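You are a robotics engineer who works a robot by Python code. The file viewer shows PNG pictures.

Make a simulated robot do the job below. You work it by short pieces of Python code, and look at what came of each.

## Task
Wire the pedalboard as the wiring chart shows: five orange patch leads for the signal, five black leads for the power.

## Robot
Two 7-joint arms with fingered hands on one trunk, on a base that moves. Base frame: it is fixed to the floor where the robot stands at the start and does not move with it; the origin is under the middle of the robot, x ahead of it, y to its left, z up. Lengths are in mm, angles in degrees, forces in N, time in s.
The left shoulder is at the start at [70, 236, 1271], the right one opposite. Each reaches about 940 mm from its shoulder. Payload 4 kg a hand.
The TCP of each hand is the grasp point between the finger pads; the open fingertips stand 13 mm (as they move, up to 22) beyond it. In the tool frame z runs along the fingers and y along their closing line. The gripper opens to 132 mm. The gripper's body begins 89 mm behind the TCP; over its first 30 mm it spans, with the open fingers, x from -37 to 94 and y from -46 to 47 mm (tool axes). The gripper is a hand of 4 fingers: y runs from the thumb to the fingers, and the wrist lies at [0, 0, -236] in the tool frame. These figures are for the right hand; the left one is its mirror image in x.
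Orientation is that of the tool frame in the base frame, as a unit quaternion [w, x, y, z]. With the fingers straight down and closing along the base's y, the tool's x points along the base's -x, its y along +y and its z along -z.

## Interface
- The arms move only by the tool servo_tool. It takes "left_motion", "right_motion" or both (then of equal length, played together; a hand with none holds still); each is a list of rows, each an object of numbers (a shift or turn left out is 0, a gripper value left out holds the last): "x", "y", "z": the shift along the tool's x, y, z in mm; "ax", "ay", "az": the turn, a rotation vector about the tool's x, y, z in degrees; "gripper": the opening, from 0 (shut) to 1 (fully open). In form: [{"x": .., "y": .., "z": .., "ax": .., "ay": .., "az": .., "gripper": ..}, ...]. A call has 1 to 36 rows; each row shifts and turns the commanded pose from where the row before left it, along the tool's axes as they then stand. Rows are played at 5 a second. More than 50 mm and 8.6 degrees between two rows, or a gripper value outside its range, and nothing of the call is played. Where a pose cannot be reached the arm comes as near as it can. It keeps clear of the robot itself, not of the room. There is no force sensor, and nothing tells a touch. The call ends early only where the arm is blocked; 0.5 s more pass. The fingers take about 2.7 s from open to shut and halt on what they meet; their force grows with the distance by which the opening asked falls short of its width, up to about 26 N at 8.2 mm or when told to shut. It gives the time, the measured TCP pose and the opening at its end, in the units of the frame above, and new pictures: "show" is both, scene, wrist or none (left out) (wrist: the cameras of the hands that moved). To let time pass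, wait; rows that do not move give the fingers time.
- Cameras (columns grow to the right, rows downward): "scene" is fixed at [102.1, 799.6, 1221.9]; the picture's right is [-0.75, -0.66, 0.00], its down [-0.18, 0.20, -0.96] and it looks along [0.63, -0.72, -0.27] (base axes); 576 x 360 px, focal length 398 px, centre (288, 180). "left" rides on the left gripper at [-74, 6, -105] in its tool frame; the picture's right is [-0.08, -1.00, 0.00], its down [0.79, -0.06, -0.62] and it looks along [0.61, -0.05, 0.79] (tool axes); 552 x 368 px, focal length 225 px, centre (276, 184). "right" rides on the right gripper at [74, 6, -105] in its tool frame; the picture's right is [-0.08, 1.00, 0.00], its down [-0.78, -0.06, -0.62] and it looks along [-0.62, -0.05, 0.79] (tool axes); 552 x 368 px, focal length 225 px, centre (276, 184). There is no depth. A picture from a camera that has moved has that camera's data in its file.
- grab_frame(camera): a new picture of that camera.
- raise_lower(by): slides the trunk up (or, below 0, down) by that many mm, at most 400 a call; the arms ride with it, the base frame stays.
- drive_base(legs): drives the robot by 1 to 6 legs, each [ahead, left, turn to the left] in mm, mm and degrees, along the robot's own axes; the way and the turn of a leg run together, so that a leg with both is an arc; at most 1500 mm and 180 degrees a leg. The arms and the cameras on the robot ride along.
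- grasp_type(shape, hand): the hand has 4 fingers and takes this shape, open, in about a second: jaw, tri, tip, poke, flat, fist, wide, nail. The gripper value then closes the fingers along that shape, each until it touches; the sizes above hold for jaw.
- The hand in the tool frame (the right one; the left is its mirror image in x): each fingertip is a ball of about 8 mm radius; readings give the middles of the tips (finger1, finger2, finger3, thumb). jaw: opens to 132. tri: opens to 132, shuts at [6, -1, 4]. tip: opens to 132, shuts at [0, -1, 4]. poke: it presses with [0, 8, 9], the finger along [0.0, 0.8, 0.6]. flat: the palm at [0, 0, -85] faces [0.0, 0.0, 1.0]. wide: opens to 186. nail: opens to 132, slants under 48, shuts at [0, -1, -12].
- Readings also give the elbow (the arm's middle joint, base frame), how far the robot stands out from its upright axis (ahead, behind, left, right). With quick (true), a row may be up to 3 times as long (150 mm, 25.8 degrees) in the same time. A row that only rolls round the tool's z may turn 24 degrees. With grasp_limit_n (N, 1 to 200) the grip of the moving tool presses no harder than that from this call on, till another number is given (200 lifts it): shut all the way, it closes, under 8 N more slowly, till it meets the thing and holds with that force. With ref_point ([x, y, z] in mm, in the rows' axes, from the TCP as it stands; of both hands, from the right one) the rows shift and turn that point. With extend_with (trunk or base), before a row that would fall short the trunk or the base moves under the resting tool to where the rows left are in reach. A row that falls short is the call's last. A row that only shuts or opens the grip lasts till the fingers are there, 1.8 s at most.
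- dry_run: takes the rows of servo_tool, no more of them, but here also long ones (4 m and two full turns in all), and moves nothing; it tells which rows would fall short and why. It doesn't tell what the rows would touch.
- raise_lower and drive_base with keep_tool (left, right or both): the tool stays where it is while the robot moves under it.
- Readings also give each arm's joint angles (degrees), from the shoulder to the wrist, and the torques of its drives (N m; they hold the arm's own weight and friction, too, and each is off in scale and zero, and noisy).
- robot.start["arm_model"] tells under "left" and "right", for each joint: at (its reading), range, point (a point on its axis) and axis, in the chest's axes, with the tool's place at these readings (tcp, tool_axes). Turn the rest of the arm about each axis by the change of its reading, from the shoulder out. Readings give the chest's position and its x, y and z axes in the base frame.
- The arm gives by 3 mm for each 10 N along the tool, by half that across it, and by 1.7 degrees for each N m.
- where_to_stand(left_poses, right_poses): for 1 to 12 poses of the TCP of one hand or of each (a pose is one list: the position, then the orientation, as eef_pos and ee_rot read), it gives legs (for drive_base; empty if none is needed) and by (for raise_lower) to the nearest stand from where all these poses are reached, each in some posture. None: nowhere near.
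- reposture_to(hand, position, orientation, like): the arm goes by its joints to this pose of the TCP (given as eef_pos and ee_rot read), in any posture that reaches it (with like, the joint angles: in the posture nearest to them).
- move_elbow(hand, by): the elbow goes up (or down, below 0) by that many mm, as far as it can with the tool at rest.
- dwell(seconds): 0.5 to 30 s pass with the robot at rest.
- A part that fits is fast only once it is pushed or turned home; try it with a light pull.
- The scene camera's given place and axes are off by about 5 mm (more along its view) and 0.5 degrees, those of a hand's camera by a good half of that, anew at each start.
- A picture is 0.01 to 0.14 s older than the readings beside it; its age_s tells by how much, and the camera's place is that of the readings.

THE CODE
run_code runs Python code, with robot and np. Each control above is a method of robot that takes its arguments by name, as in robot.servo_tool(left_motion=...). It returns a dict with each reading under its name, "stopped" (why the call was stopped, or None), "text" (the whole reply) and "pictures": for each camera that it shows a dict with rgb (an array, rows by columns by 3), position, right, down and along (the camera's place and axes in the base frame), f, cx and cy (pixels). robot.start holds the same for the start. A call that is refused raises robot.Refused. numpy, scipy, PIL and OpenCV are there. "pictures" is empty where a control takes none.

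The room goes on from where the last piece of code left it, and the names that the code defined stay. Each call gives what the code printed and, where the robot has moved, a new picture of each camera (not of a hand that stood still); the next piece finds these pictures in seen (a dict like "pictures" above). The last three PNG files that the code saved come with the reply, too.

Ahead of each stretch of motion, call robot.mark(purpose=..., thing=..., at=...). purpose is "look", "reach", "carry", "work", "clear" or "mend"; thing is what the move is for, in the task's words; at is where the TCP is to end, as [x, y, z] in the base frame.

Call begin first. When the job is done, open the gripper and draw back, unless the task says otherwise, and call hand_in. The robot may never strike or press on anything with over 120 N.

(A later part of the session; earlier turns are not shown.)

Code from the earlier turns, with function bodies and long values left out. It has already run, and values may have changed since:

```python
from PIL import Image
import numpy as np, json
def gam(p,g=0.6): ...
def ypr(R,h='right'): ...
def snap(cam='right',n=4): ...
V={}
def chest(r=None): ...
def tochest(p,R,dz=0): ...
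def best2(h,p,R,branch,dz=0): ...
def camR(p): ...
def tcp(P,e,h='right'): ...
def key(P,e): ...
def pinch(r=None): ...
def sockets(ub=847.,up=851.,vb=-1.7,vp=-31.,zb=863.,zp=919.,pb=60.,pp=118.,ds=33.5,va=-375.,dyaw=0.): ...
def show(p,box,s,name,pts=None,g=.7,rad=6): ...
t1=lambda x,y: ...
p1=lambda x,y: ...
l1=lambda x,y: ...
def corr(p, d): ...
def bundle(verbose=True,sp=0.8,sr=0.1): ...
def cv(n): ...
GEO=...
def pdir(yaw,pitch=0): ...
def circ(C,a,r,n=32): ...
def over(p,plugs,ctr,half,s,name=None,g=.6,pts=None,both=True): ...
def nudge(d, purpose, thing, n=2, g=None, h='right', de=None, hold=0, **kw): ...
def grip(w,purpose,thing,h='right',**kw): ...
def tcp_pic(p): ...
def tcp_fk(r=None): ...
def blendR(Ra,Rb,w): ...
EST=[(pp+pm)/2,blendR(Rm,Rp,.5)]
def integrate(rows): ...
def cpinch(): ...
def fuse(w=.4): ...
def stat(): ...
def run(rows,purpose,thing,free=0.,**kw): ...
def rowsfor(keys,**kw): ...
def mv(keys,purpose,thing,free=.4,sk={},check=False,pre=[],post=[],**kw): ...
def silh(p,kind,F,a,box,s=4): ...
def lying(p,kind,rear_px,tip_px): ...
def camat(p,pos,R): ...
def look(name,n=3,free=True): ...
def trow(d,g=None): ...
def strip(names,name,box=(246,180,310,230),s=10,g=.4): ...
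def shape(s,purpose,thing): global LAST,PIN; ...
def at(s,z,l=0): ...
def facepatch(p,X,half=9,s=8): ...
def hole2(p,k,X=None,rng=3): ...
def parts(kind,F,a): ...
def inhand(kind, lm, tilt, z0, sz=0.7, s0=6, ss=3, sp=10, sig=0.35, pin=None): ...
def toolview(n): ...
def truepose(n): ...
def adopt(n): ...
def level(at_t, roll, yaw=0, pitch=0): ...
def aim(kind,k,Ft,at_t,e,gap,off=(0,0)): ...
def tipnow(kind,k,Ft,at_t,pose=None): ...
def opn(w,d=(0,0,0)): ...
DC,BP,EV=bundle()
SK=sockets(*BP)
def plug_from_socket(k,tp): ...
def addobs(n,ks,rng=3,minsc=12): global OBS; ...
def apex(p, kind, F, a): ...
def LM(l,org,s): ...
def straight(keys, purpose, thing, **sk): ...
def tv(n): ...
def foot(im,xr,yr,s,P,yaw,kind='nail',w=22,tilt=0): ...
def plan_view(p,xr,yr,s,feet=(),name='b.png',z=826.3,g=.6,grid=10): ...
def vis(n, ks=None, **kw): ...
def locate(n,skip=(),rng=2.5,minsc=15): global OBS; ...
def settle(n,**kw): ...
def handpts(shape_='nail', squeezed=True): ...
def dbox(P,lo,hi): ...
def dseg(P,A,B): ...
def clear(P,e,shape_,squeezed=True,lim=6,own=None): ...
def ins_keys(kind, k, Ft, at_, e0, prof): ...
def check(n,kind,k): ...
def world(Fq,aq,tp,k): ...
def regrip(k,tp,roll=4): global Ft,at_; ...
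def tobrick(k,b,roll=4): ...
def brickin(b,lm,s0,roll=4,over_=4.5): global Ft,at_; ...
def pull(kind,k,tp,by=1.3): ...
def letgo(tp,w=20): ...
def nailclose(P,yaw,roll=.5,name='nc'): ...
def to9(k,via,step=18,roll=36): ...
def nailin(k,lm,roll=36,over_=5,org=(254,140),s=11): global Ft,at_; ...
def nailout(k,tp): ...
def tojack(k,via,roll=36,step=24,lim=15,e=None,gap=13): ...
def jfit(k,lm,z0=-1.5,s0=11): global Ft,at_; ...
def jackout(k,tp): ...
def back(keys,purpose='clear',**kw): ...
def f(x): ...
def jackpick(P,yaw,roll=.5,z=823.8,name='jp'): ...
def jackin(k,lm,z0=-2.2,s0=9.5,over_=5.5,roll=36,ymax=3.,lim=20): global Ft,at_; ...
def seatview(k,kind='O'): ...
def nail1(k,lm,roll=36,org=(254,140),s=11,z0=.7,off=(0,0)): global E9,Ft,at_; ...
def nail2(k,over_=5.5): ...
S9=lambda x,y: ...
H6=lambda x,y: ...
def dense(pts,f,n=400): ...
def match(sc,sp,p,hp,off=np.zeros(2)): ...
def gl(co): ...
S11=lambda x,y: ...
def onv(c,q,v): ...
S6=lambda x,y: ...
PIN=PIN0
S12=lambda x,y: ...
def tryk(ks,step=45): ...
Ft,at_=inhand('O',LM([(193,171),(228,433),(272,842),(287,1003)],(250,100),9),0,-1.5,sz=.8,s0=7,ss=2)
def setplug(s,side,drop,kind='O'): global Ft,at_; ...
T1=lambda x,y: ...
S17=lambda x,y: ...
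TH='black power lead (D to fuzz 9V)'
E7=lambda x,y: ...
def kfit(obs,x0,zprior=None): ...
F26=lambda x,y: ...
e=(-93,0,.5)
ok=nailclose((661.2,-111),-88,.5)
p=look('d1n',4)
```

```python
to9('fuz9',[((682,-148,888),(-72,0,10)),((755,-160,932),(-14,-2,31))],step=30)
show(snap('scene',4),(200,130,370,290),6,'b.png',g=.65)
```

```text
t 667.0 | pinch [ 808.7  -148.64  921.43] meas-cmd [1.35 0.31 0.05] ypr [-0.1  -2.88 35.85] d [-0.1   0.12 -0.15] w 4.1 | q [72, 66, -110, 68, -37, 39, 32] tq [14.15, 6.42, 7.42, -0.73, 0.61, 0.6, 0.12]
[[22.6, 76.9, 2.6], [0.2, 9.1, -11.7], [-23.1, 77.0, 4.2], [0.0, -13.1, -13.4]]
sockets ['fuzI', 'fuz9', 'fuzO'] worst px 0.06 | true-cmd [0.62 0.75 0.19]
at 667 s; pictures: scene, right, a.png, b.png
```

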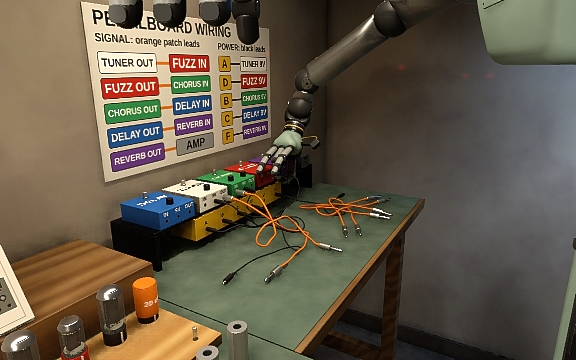

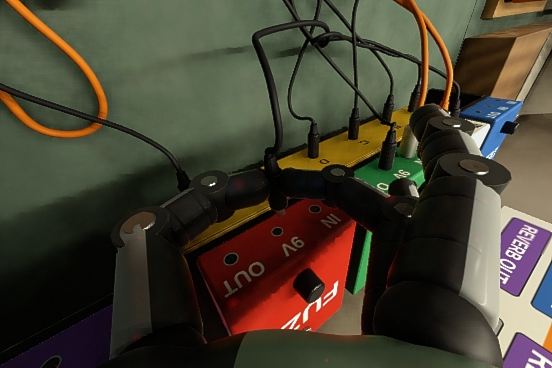

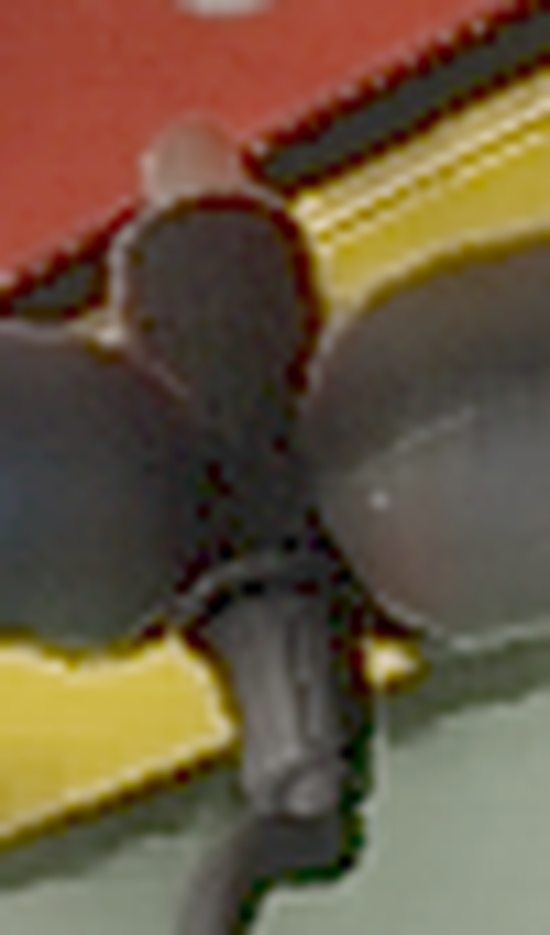

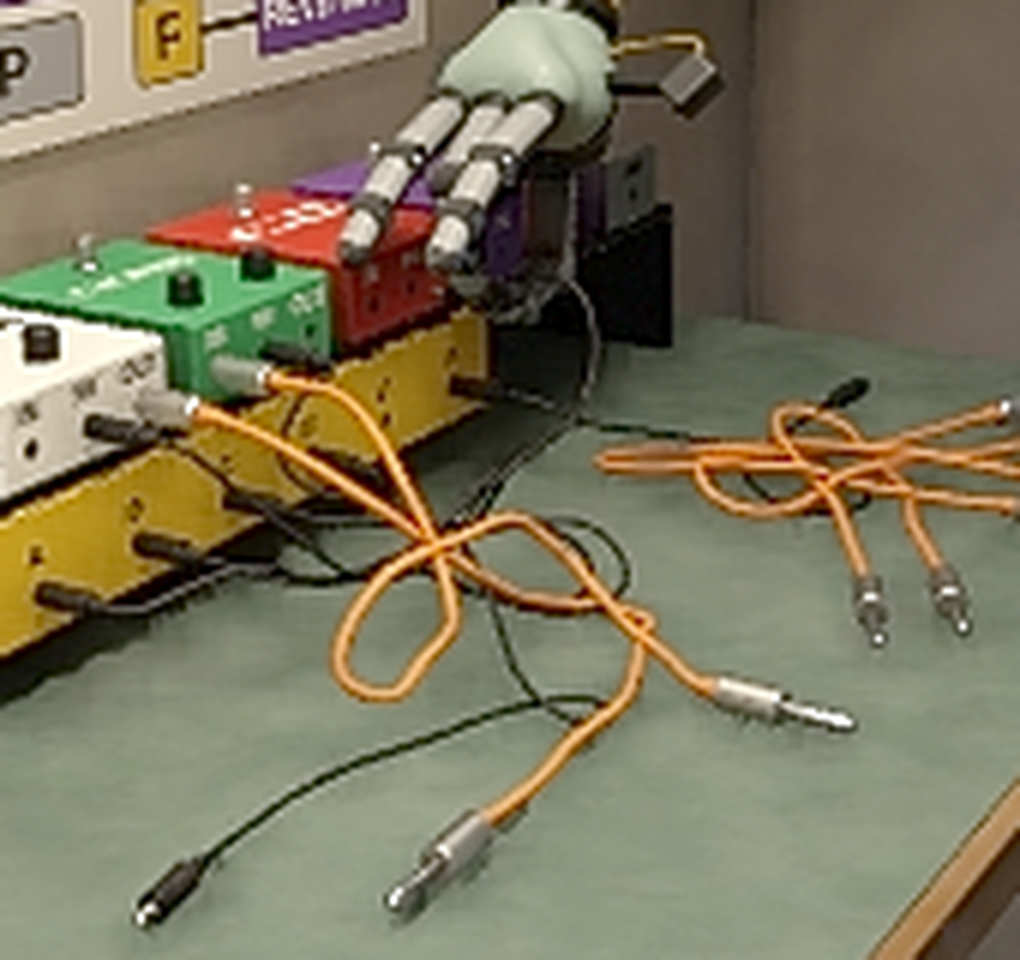

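```python
tp=nail1('fuz9',[(192,116),(215,201),(285,592),(305,757)],z0=1.0)
clear(aim('K','fuz9',Ft,at_,E9,-9),E9,'nail',lim=5)
```

```text
s,side,drop,pitch,yaw [ 5.12 -0.11  1.37  3.57  4.01] sd [0.47 0.13 0.68 0.72 0.36] res [ 0.4  0.5 -0.3 -0.6 -0.5 -0.5  0.4  0.6]
(np.float64(-4.952487873565088), np.float64(-6.49299061783508), 36)
t 668.2 | pinch [ 822.82 -151.1   921.9 ] meas-cmd [-0.74 -1.43 -0.64] ypr [-5.02 -6.51 35.84] d [-0.07 -0.02 -0.16] w 4.1 | q [72, 63, -110, 62, -39, 43, 34] tq [15.89, 6.94, 6.63, -2.28, 0.6, 0.15, 0.09]
sockets ['E', 'choO', 'fuzO', 'rev9'] worst px 0.23 | true-cmd [-0.18 -1.18 -0.52]
tip-socket [ 2.63 -1.17 -0.56]
clear: {'palm/knob-231': 3.2, 'wingF/cho': 3.5}
at 668 s; pictures: scene, right, a.png
```

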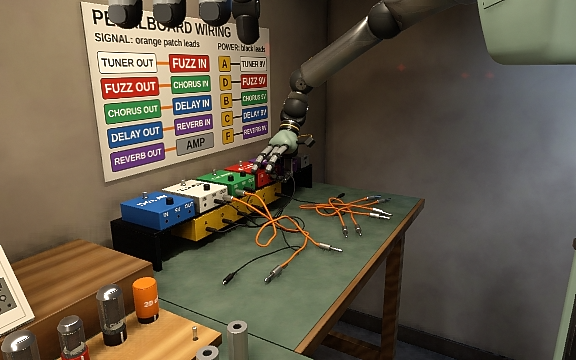

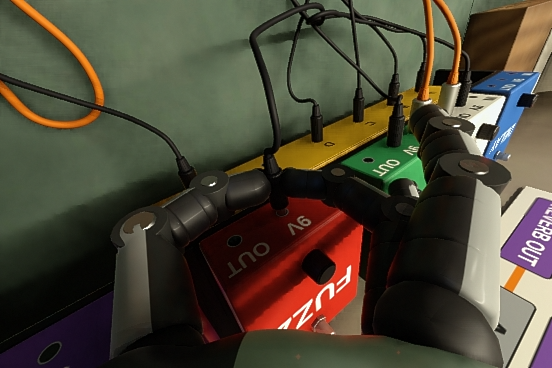

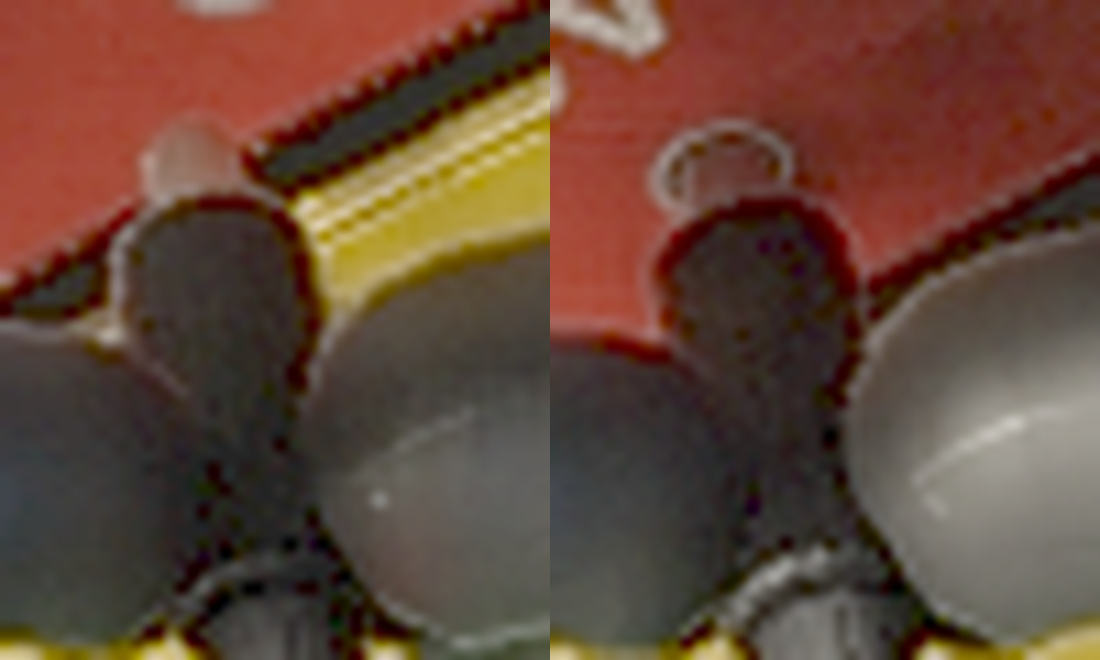

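```python
EST[0]=EST[0]+np.array([0,-.95,-.5])
tp=nail2('fuz9')
if tipnow('K','fuz9',Ft,at_,tp)[0]>8.5:
    strip(['fuz9_s','fuz9_in'],'b.png',box=(250,140,306,225),s=9,g=.35)
    ok=nailout('fuz9',tp);print(ok)
```

```text
t 669.4 | pinch [ 830.43 -149.83  922.79] meas-cmd [-4.86 -0.15  0.26] ypr [-5.11 -6.78 35.84] d [-0.16 -0.29 -0.16] w 3.5 | q [72, 61, -110, 59, -40, 44, 34] tq [19.38, 7.31, 8.51, -4.67, 2.19, -0.75, 0.04]
sockets ['E', 'choO', 'rev9'] worst px 0.11 | true-cmd [-3.76 -0.48 -0.15]
tip-socket [10.77 -0.47 -0.25]
t 670.4 | pinch [ 830.61 -151.3   921.9 ] meas-cmd [ 0.42 -1.29 -0.54] ypr [-4.98 -6.38 35.83] d [-0.03  0.12 -0.17] w 3.4 | q [72, 62, -110, 60, -39, 43, 34] tq [14.46, 7.01, 6.24, -1.16, 0.04, 0.67, 0.06]
sockets ['E', 'choO', 'rev9'] worst px 0.07 | true-cmd [ 0.66  0.12 -0.14]
tip-socket [10.1  -0.23 -0.21]
t 672.5 | pinch [ 830.46 -150.55  923.3 ] meas-cmd [-0.33 -0.65  0.99] ypr [-5.16 -6.56 35.83] d [-0.2  -0.06 -0.17] w 19.9 | q [72, 62, -110, 60, -39, 43, 34] tq [15.54, 6.19, 6.61, -1.16, 0.41, 0.69, 0.03]
True
at 672 s; pictures: scene, right, b.png, a.png
```

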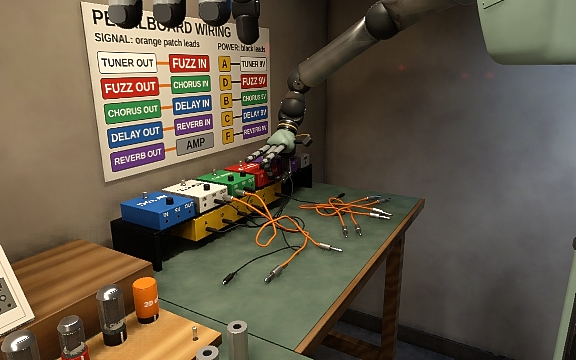

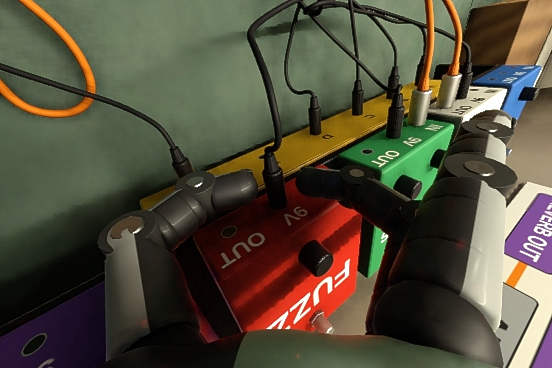

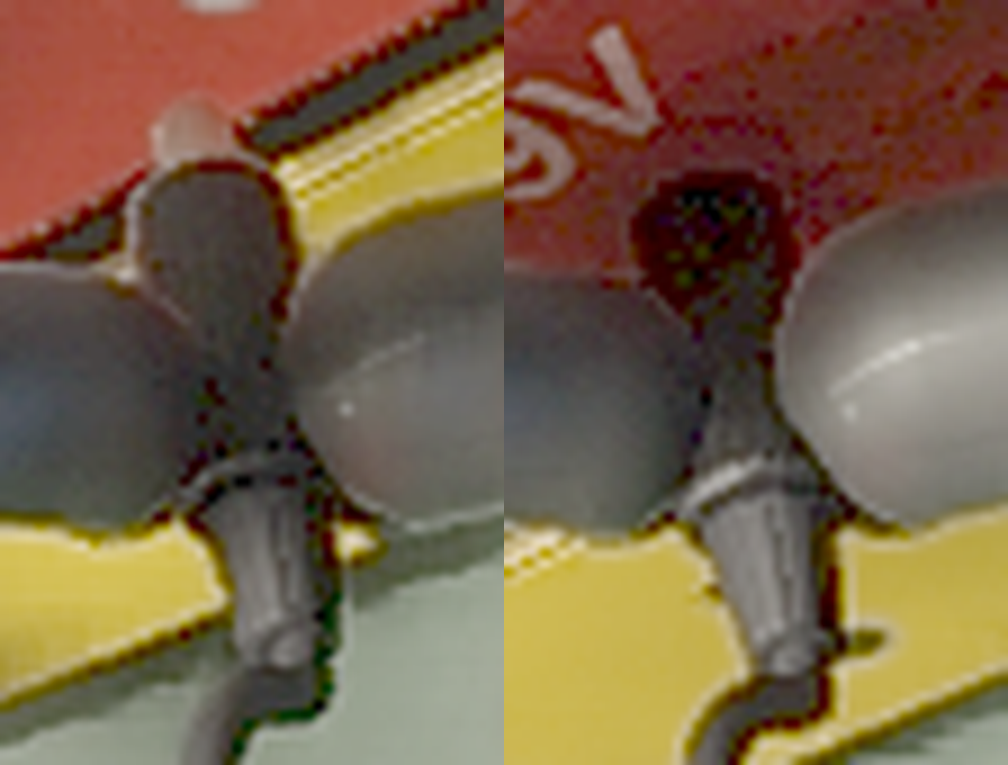

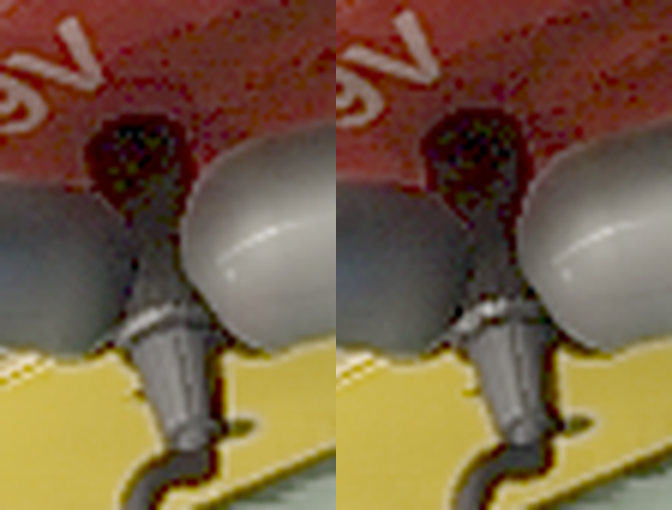

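```python
P0=cpinch();up=-EST[1][:,2];e0=tuple(ypr(EST[1]))
r=mv([(P0+30*up+[-6,0,0],e0),(P0+55*up+[-25,0,12],(-2,-2,32))],'clear',TH,step=20,g=30/132,gspan=(.3,.8),check=True)
p=look('fuz9_free',4,free=False);tp=locate('fuz9_free',skip=('fuz9',));cam=corr(camat(V['fuz9_free'],*tp),DC)
over(cam,[('K',SK['fuz9'],np.array([1.,0,0]))],SK['fuz9']+[-15,0,0],(26,30),12,'b.png',g=.5)
TH='orange patch lead (chorus out to delay in)'
r=mv([((720,-205,1000),(35,-5,14)),((650,-205,990),(95,-14,0))],'reach',TH,step=36,g=60/132,check=True)
p=look('heap6',8);show(p,(0,0,552,368),2.6,'a.png',g=.6)
plan_view(tv('heap6'),(490,830),(-440,-40),3.6,name='c.png',grid=20,z=826)
```

```text
t 674.1 | pinch [ 808.39 -184.51  979.79] meas-cmd [-0.84 -2.07  1.28] ypr [-1.89 -1.93 31.94] d [ 0.11  0.07 -0.06] w 27.8 | q [84, 74, -114, 76, -46, 34, 32] tq [13.43, 2.64, 7.9, -0.71, 0.51, 0.62, -0.01]
sockets ['E', 'choO', 'fuzI', 'revO'] worst px 0.15 | true-cmd [-0.4   0.09  0.1 ]
box (249, 180, 301, 240) s 12
t 678.7 | pinch [ 650.66 -204.13  989.97] meas-cmd [ 0.66  0.88 -0.03] ypr [ 95.04 -13.85   0.07] d [0.04 0.15 0.07] w 59.2 | q [101, 72, -129, 121, -76, -18, -26] tq [10.67, -2.97, 6.87, 0.64, -0.57, 0.04, 0.09]
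at 679 s; pictures: scene, right, b.png, a.png, c.png
```

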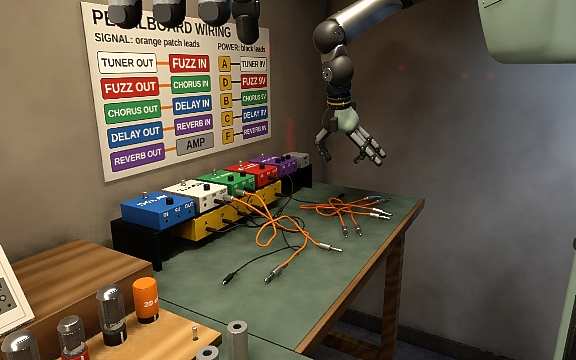

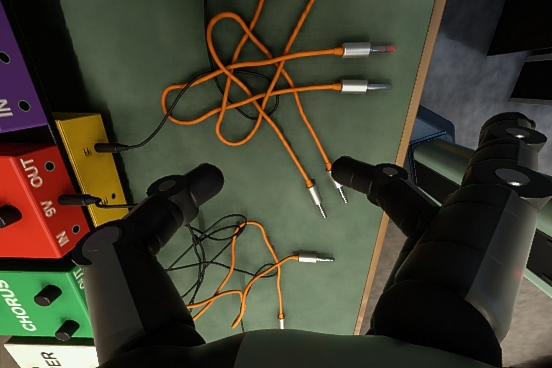

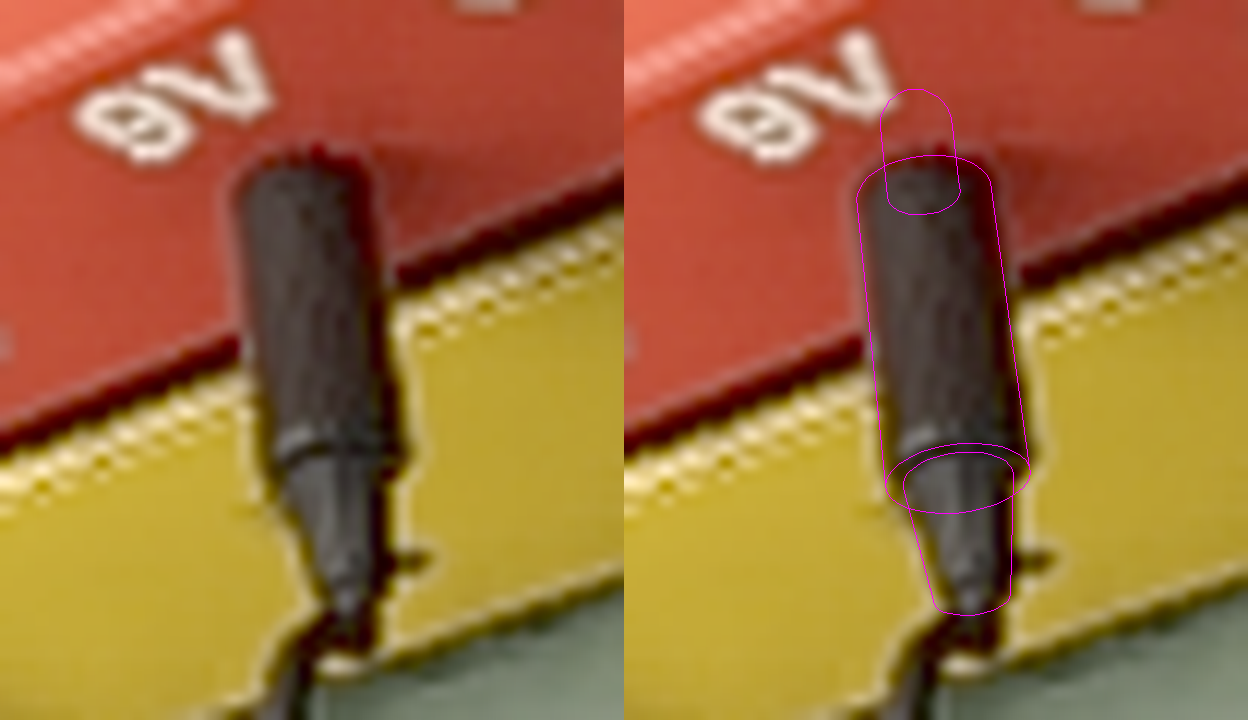

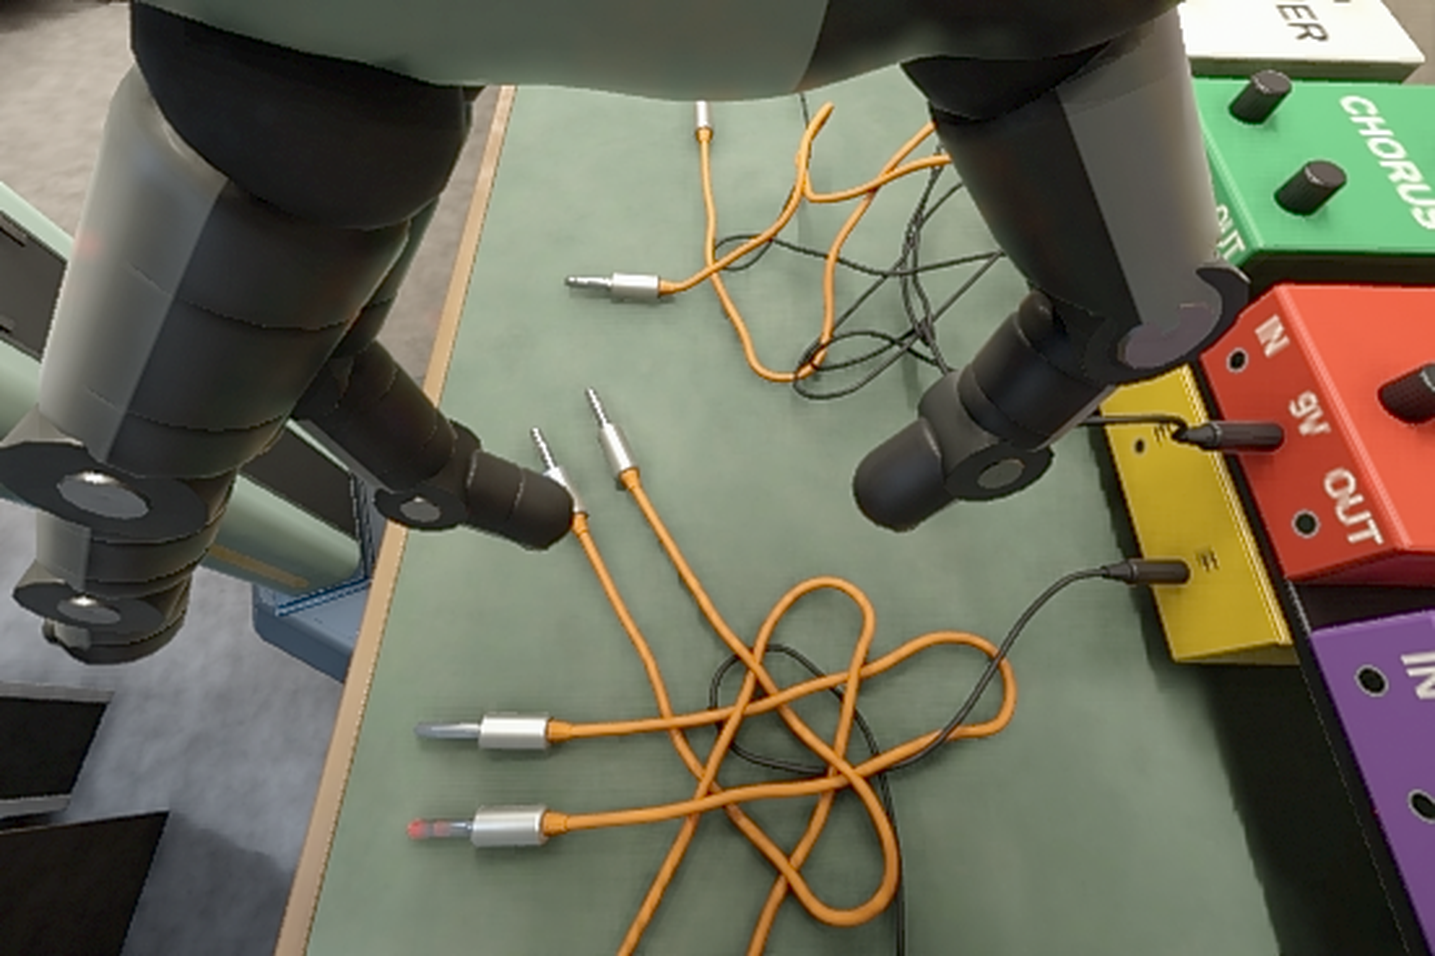

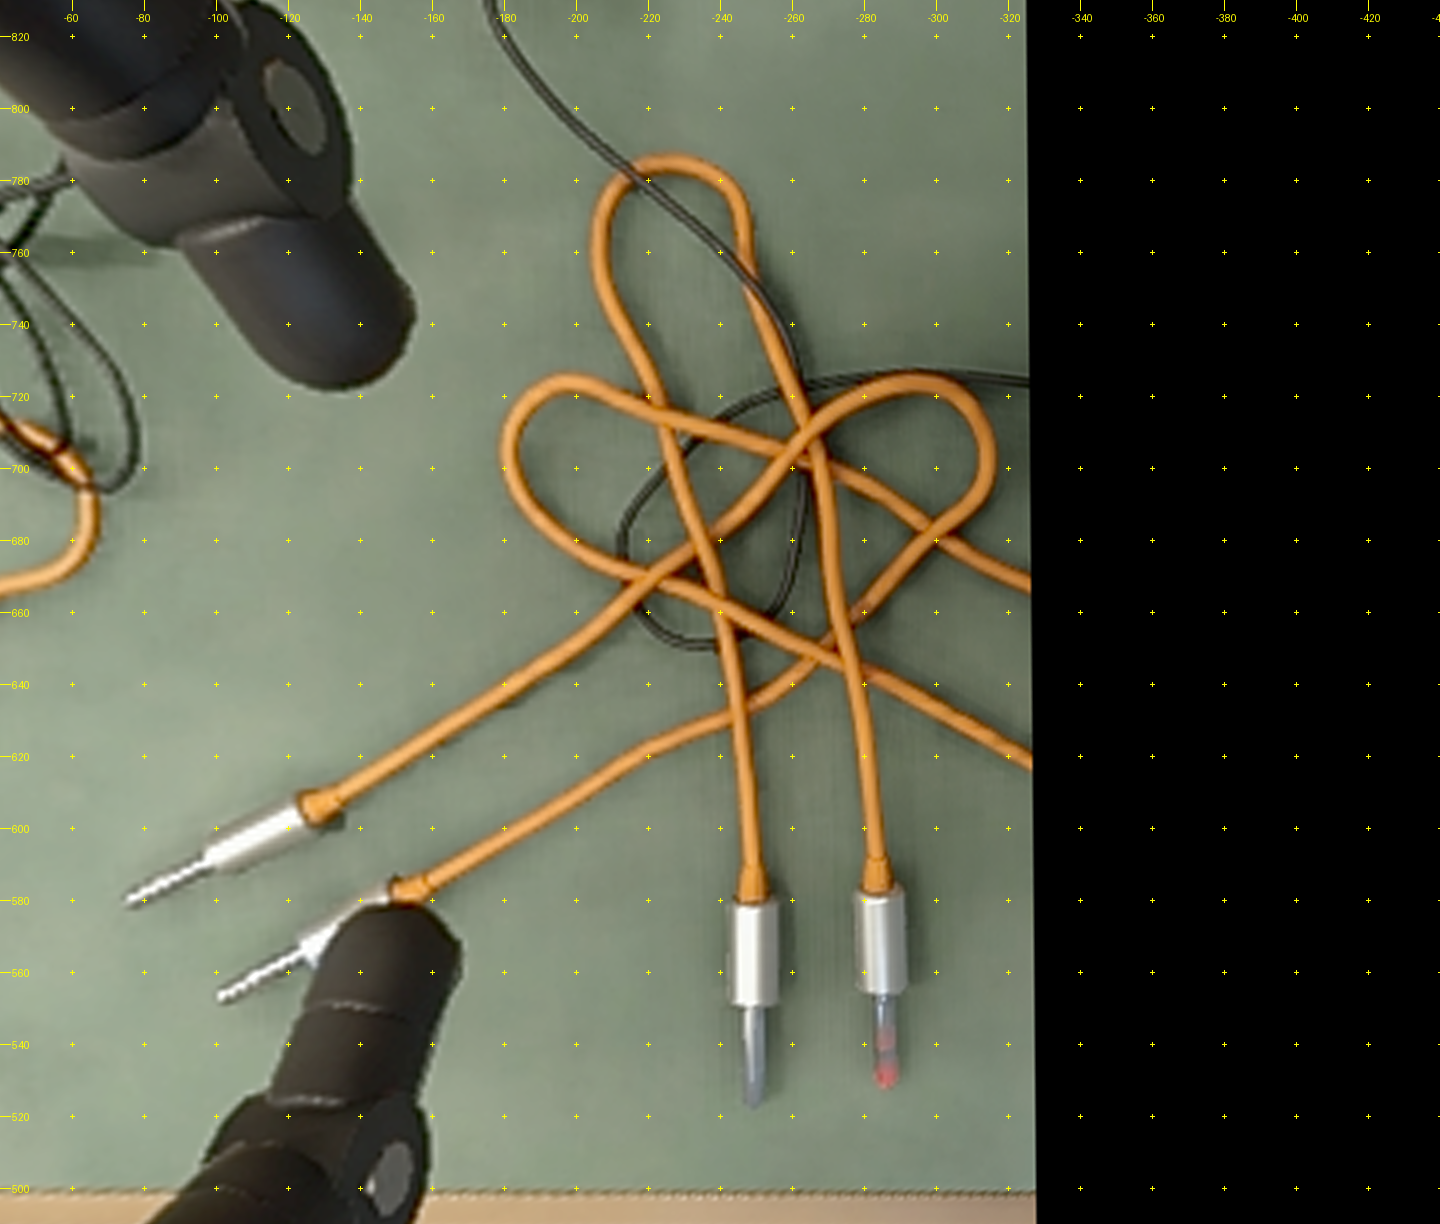

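```python
import inspect
p=look('heap7',4)
plan_view(tv('heap7'),(520,860),(-420,60),2.4,[],name='b.png',z=826,grid=20)
sp=snap('scene',4)
show(sp,(195,140,385,320),5.5,'a.png',g=.7)
print(cpinch(),ypr(EST[1]))
```

```text
[ 650.3  -203.25  990.41] [ 95.   -13.96   0.1 ]
at 679 s; pictures: b.png, a.png
```

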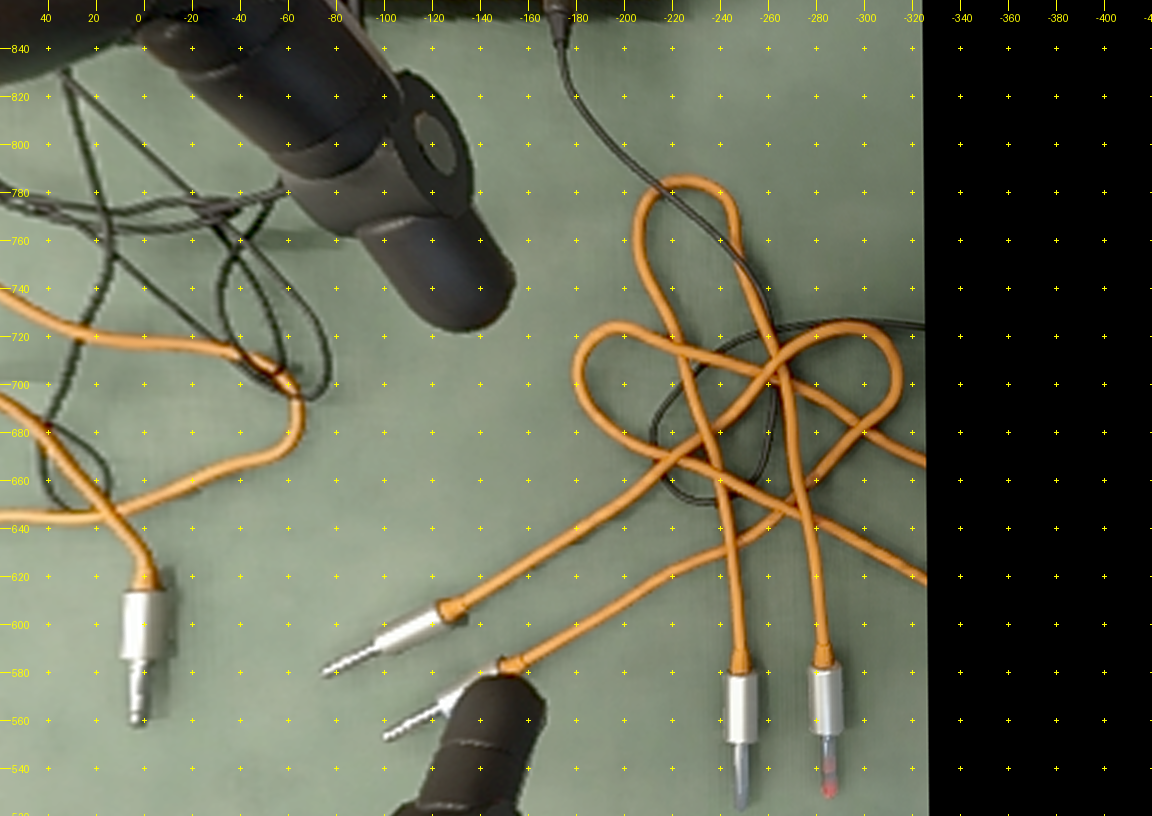

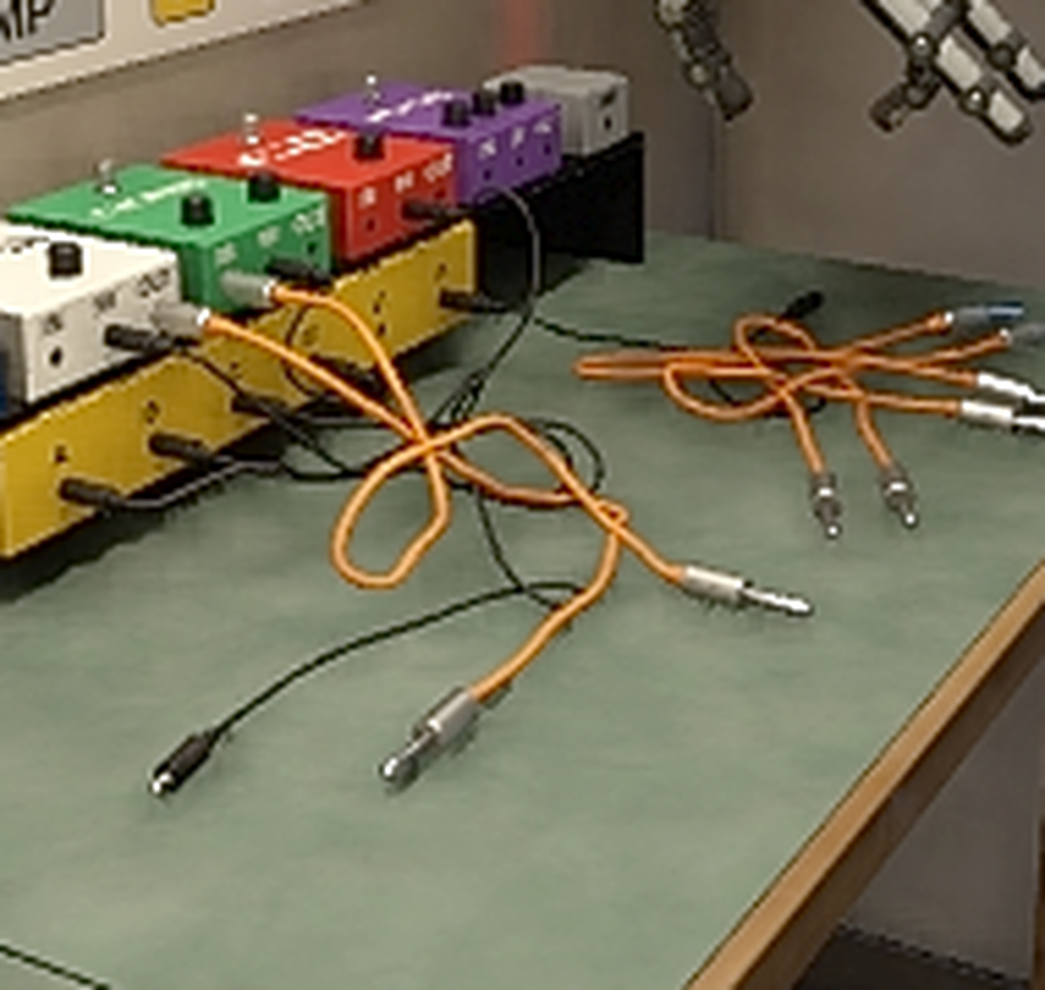

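```python
plan_view(tv('heap7'),(600,800),(-330,-160),6,[],name='b.png',z=828,grid=20,g=.9)
show(sp,(295,185,385,245),12,'a.png',g=.8)
```

```text
at 679 s; pictures: b.png, a.png
```

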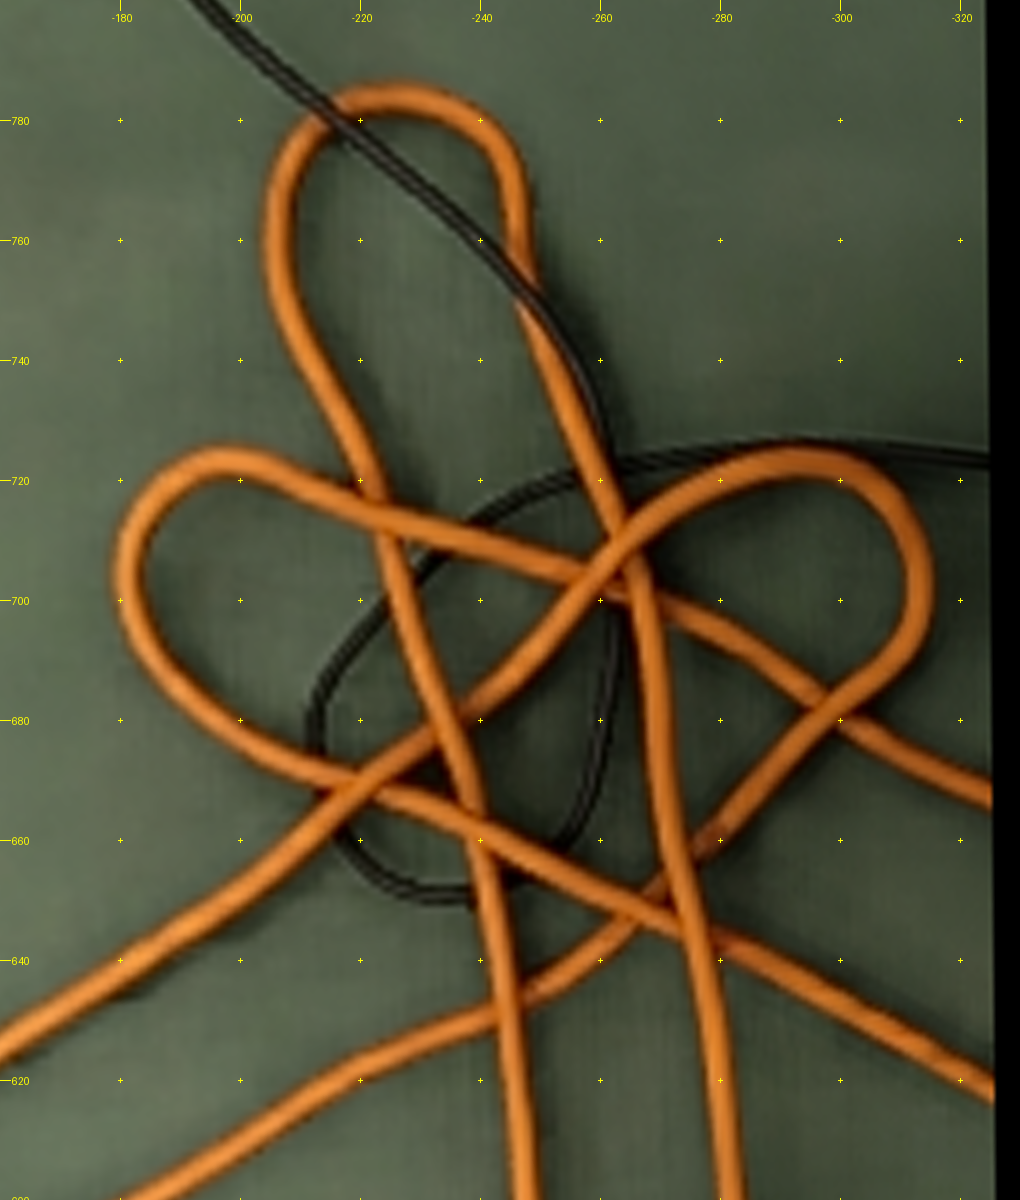

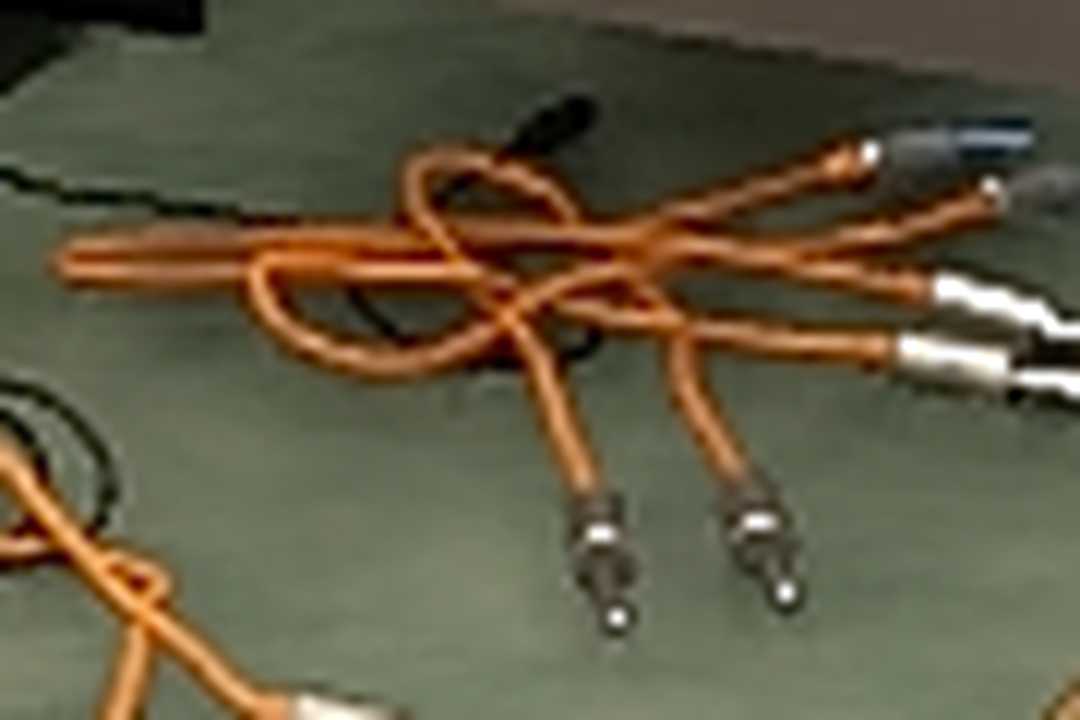

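```python
print(PIN,GEO)
Image.fromarray(gam(sp,.8)['rgb']).resize((1152,720),Image.LANCZOS).save('a.png')
tryk([((630,-300,960),(-20,0,0)),((600,-365,900),(-120,0,0)),((593,-374,830),(-120,0,0))])
tryk([((630,-300,960),(-20,0,0)),((593,-374,850),(-120,0,0)),((589,-459,1100),(-90,0,0)),((640,-350,1330),(-40,0,0))],step=60)
```

```text
[ 0.  -1.  -7.8] {'K': {'r': 5.0, 'L': np.float64(23.700374862380958), 'rt': 2.7, 'Lt': np.float64(9.021314653236962), 'Lboot': np.float64(8.903076117787103), 'rb': (3.8, 2.6), 'rc': 1.5}, 'O': {'r': 6.75, 'L': 27.2, 'rt': 3.1, 'Lt': 29.8, 'Lboot': 9.4, 'rb': (4.0, 2.8), 'rc': 2.25}}
30 every row is in reach
31 every row is in reach
at 679 s; pictures: scene, a.png
```

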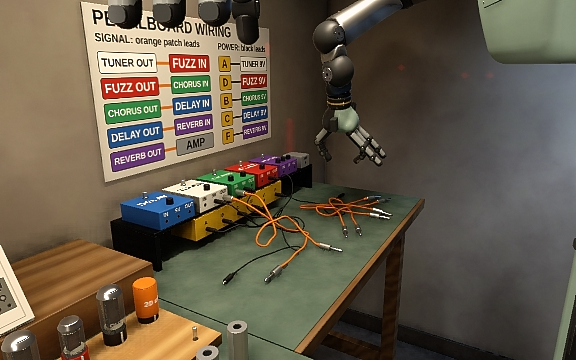

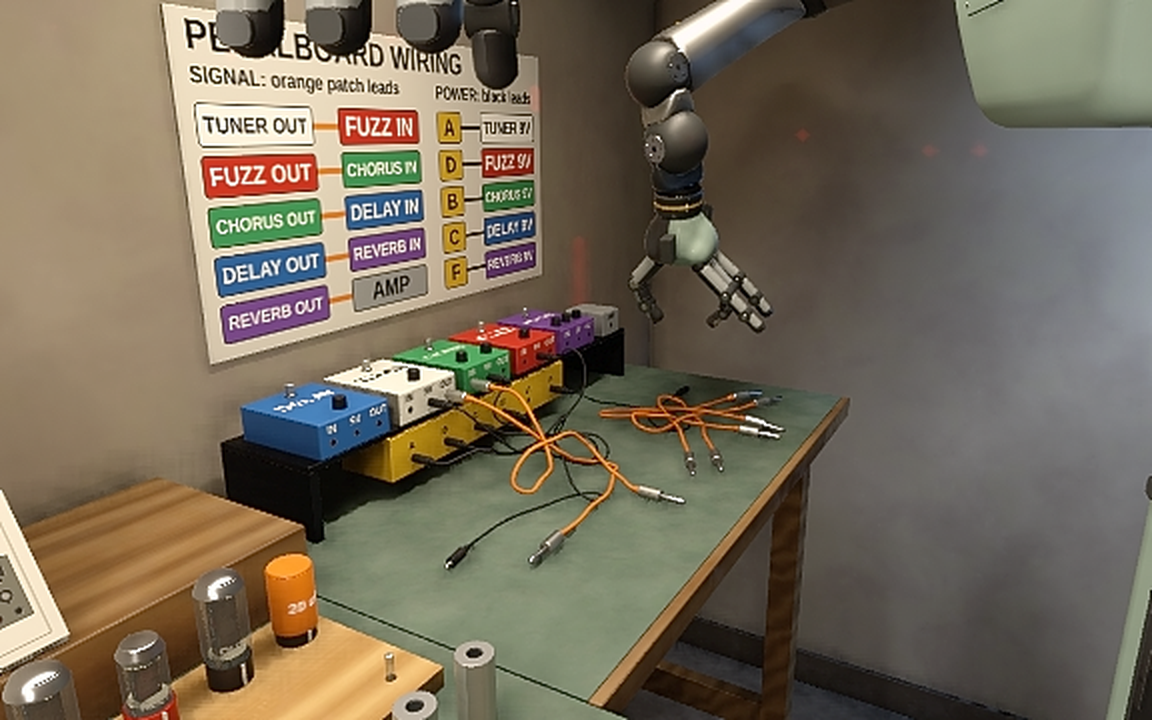

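```python
r=mv([((620,-300,965),(-20,0,0)),((576,-360,915),(-115,0,0)),((573.6,-363.4,870),(-120,0,0))],'reach',TH,check=True,step=45,g=66/132)
print(r['right_fingertips'])
p=look('o5h',4)
plan_view(tv('o5h'),(520,740),(-480,-280),4.5,[],name='b.png',z=828,grid=20)
Image.fromarray(gam(p,.7)['rgb']).resize((1104,736),Image.LANCZOS).save('a.png')
```

```text
t 685.0 | pinch [ 572.31 -363.95  869.9 ] meas-cmd [-1.28 -0.58 -0.09] ypr [-119.96    0.07    0.09] d [0.04 0.07 0.09] w 65.8 | q [79, 99, -130, 104, -39, -10, 142] tq [2.95, 3.33, 5.8, 0.32, -0.02, 0.1, 0.03]
[[22.6, 102.2, -11.7], [-0.1, 41.2, 1.0], [-22.7, 102.1, -12.6], [1.2, -43.3, 0.0]]
at 685 s; pictures: scene, right, b.png, a.png
```

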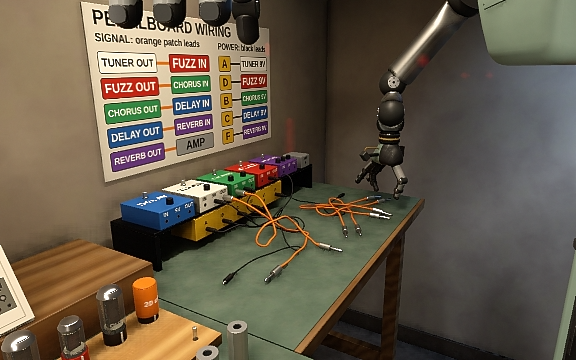

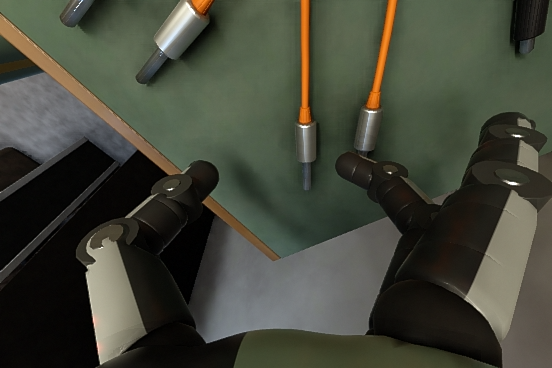

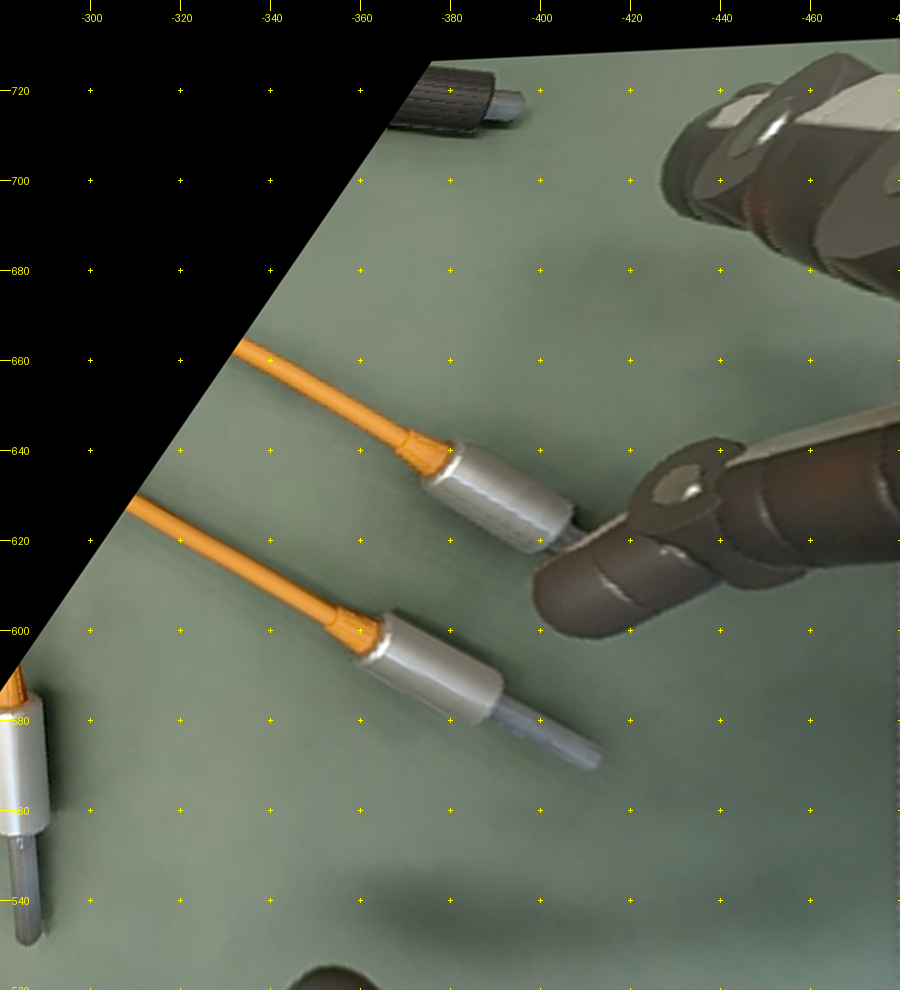

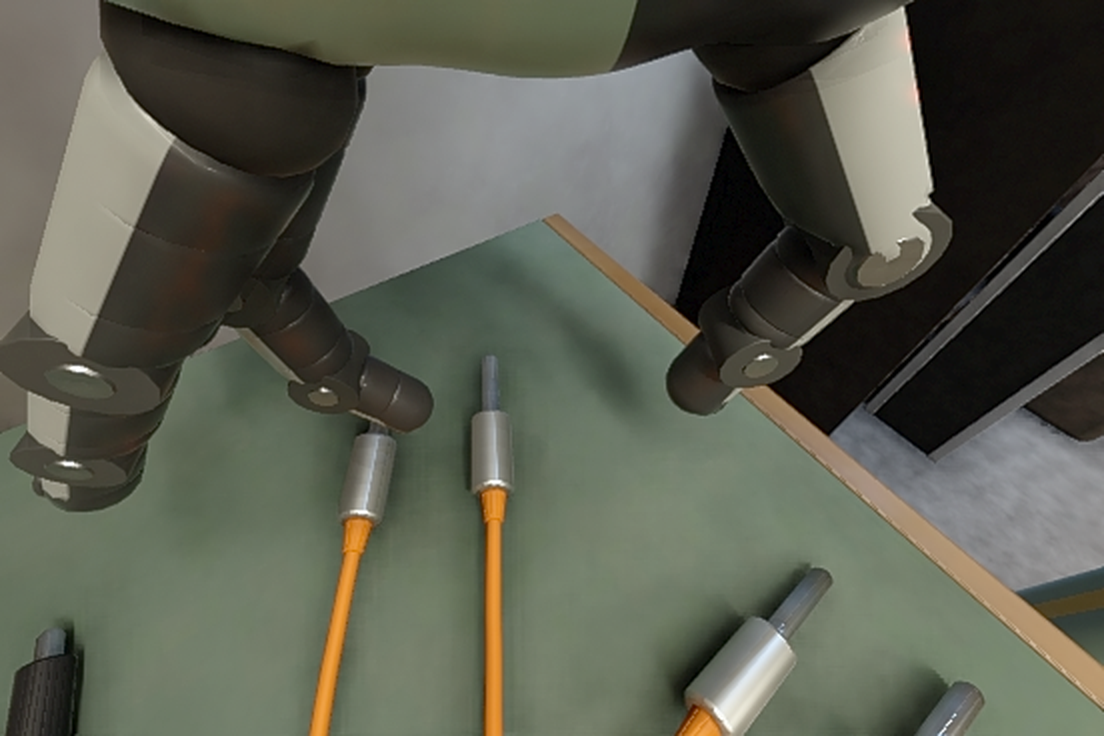

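```python
e=(-119,0,.5)
r=straight([((572.3,-360.2,858),e),((572.3,-360.2,847),e),((572.3,-360.2,842),e)],'reach',TH,grasp_limit_n=5)
r=run([trow([0,0,0],56),trow([0,0,0],46),trow([0,0,-2],36),trow([0,0,-2],26),trow([0,0,0],25)],'reach',TH,grasp_limit_n=5,free=.3)
print(r['right_fingertips'])
p=look('o5i',4)
plan_view(tv('o5i'),(520,660),(-430,-310),7,[(cpinch(),-119,'nail',25)],name='b.png',z=828,grid=10)
Image.fromarray(gam(p,.7)['rgb']).resize((1104,736),Image.LANCZOS).save('a.png')
```

```text
t 686.1 | pinch [ 572.02 -361.96  842.19] meas-cmd [-0.27 -1.77  0.19] ypr [-119.14   -0.01    0.57] d [-0.14 -0.01  0.07] w 65.8 | q [76, 93, -134, 101, -32, -9, 143] tq [3.62, 4.81, 4.73, 0.88, 0.09, -0.07, 0.07]
t 689.2 | pinch [ 572.   -362.06  837.89] meas-cmd [-0.29 -1.86 -0.11] ypr [-119.07   -0.01    0.57] d [-0.07 -0.01  0.07] w 24.2 | q [76, 92, -135, 101, -31, -9, 143] tq [4.01, 5.22, 4.81, 0.6, -0.05, 0.04, 0.05]
[[22.9, 101.3, -11.1], [0.0, 18.6, -10.9], [-23.6, 101.2, -11.2], [-0.5, -21.8, -13.1]]
at 689 s; pictures: scene, right, b.png, a.png
```

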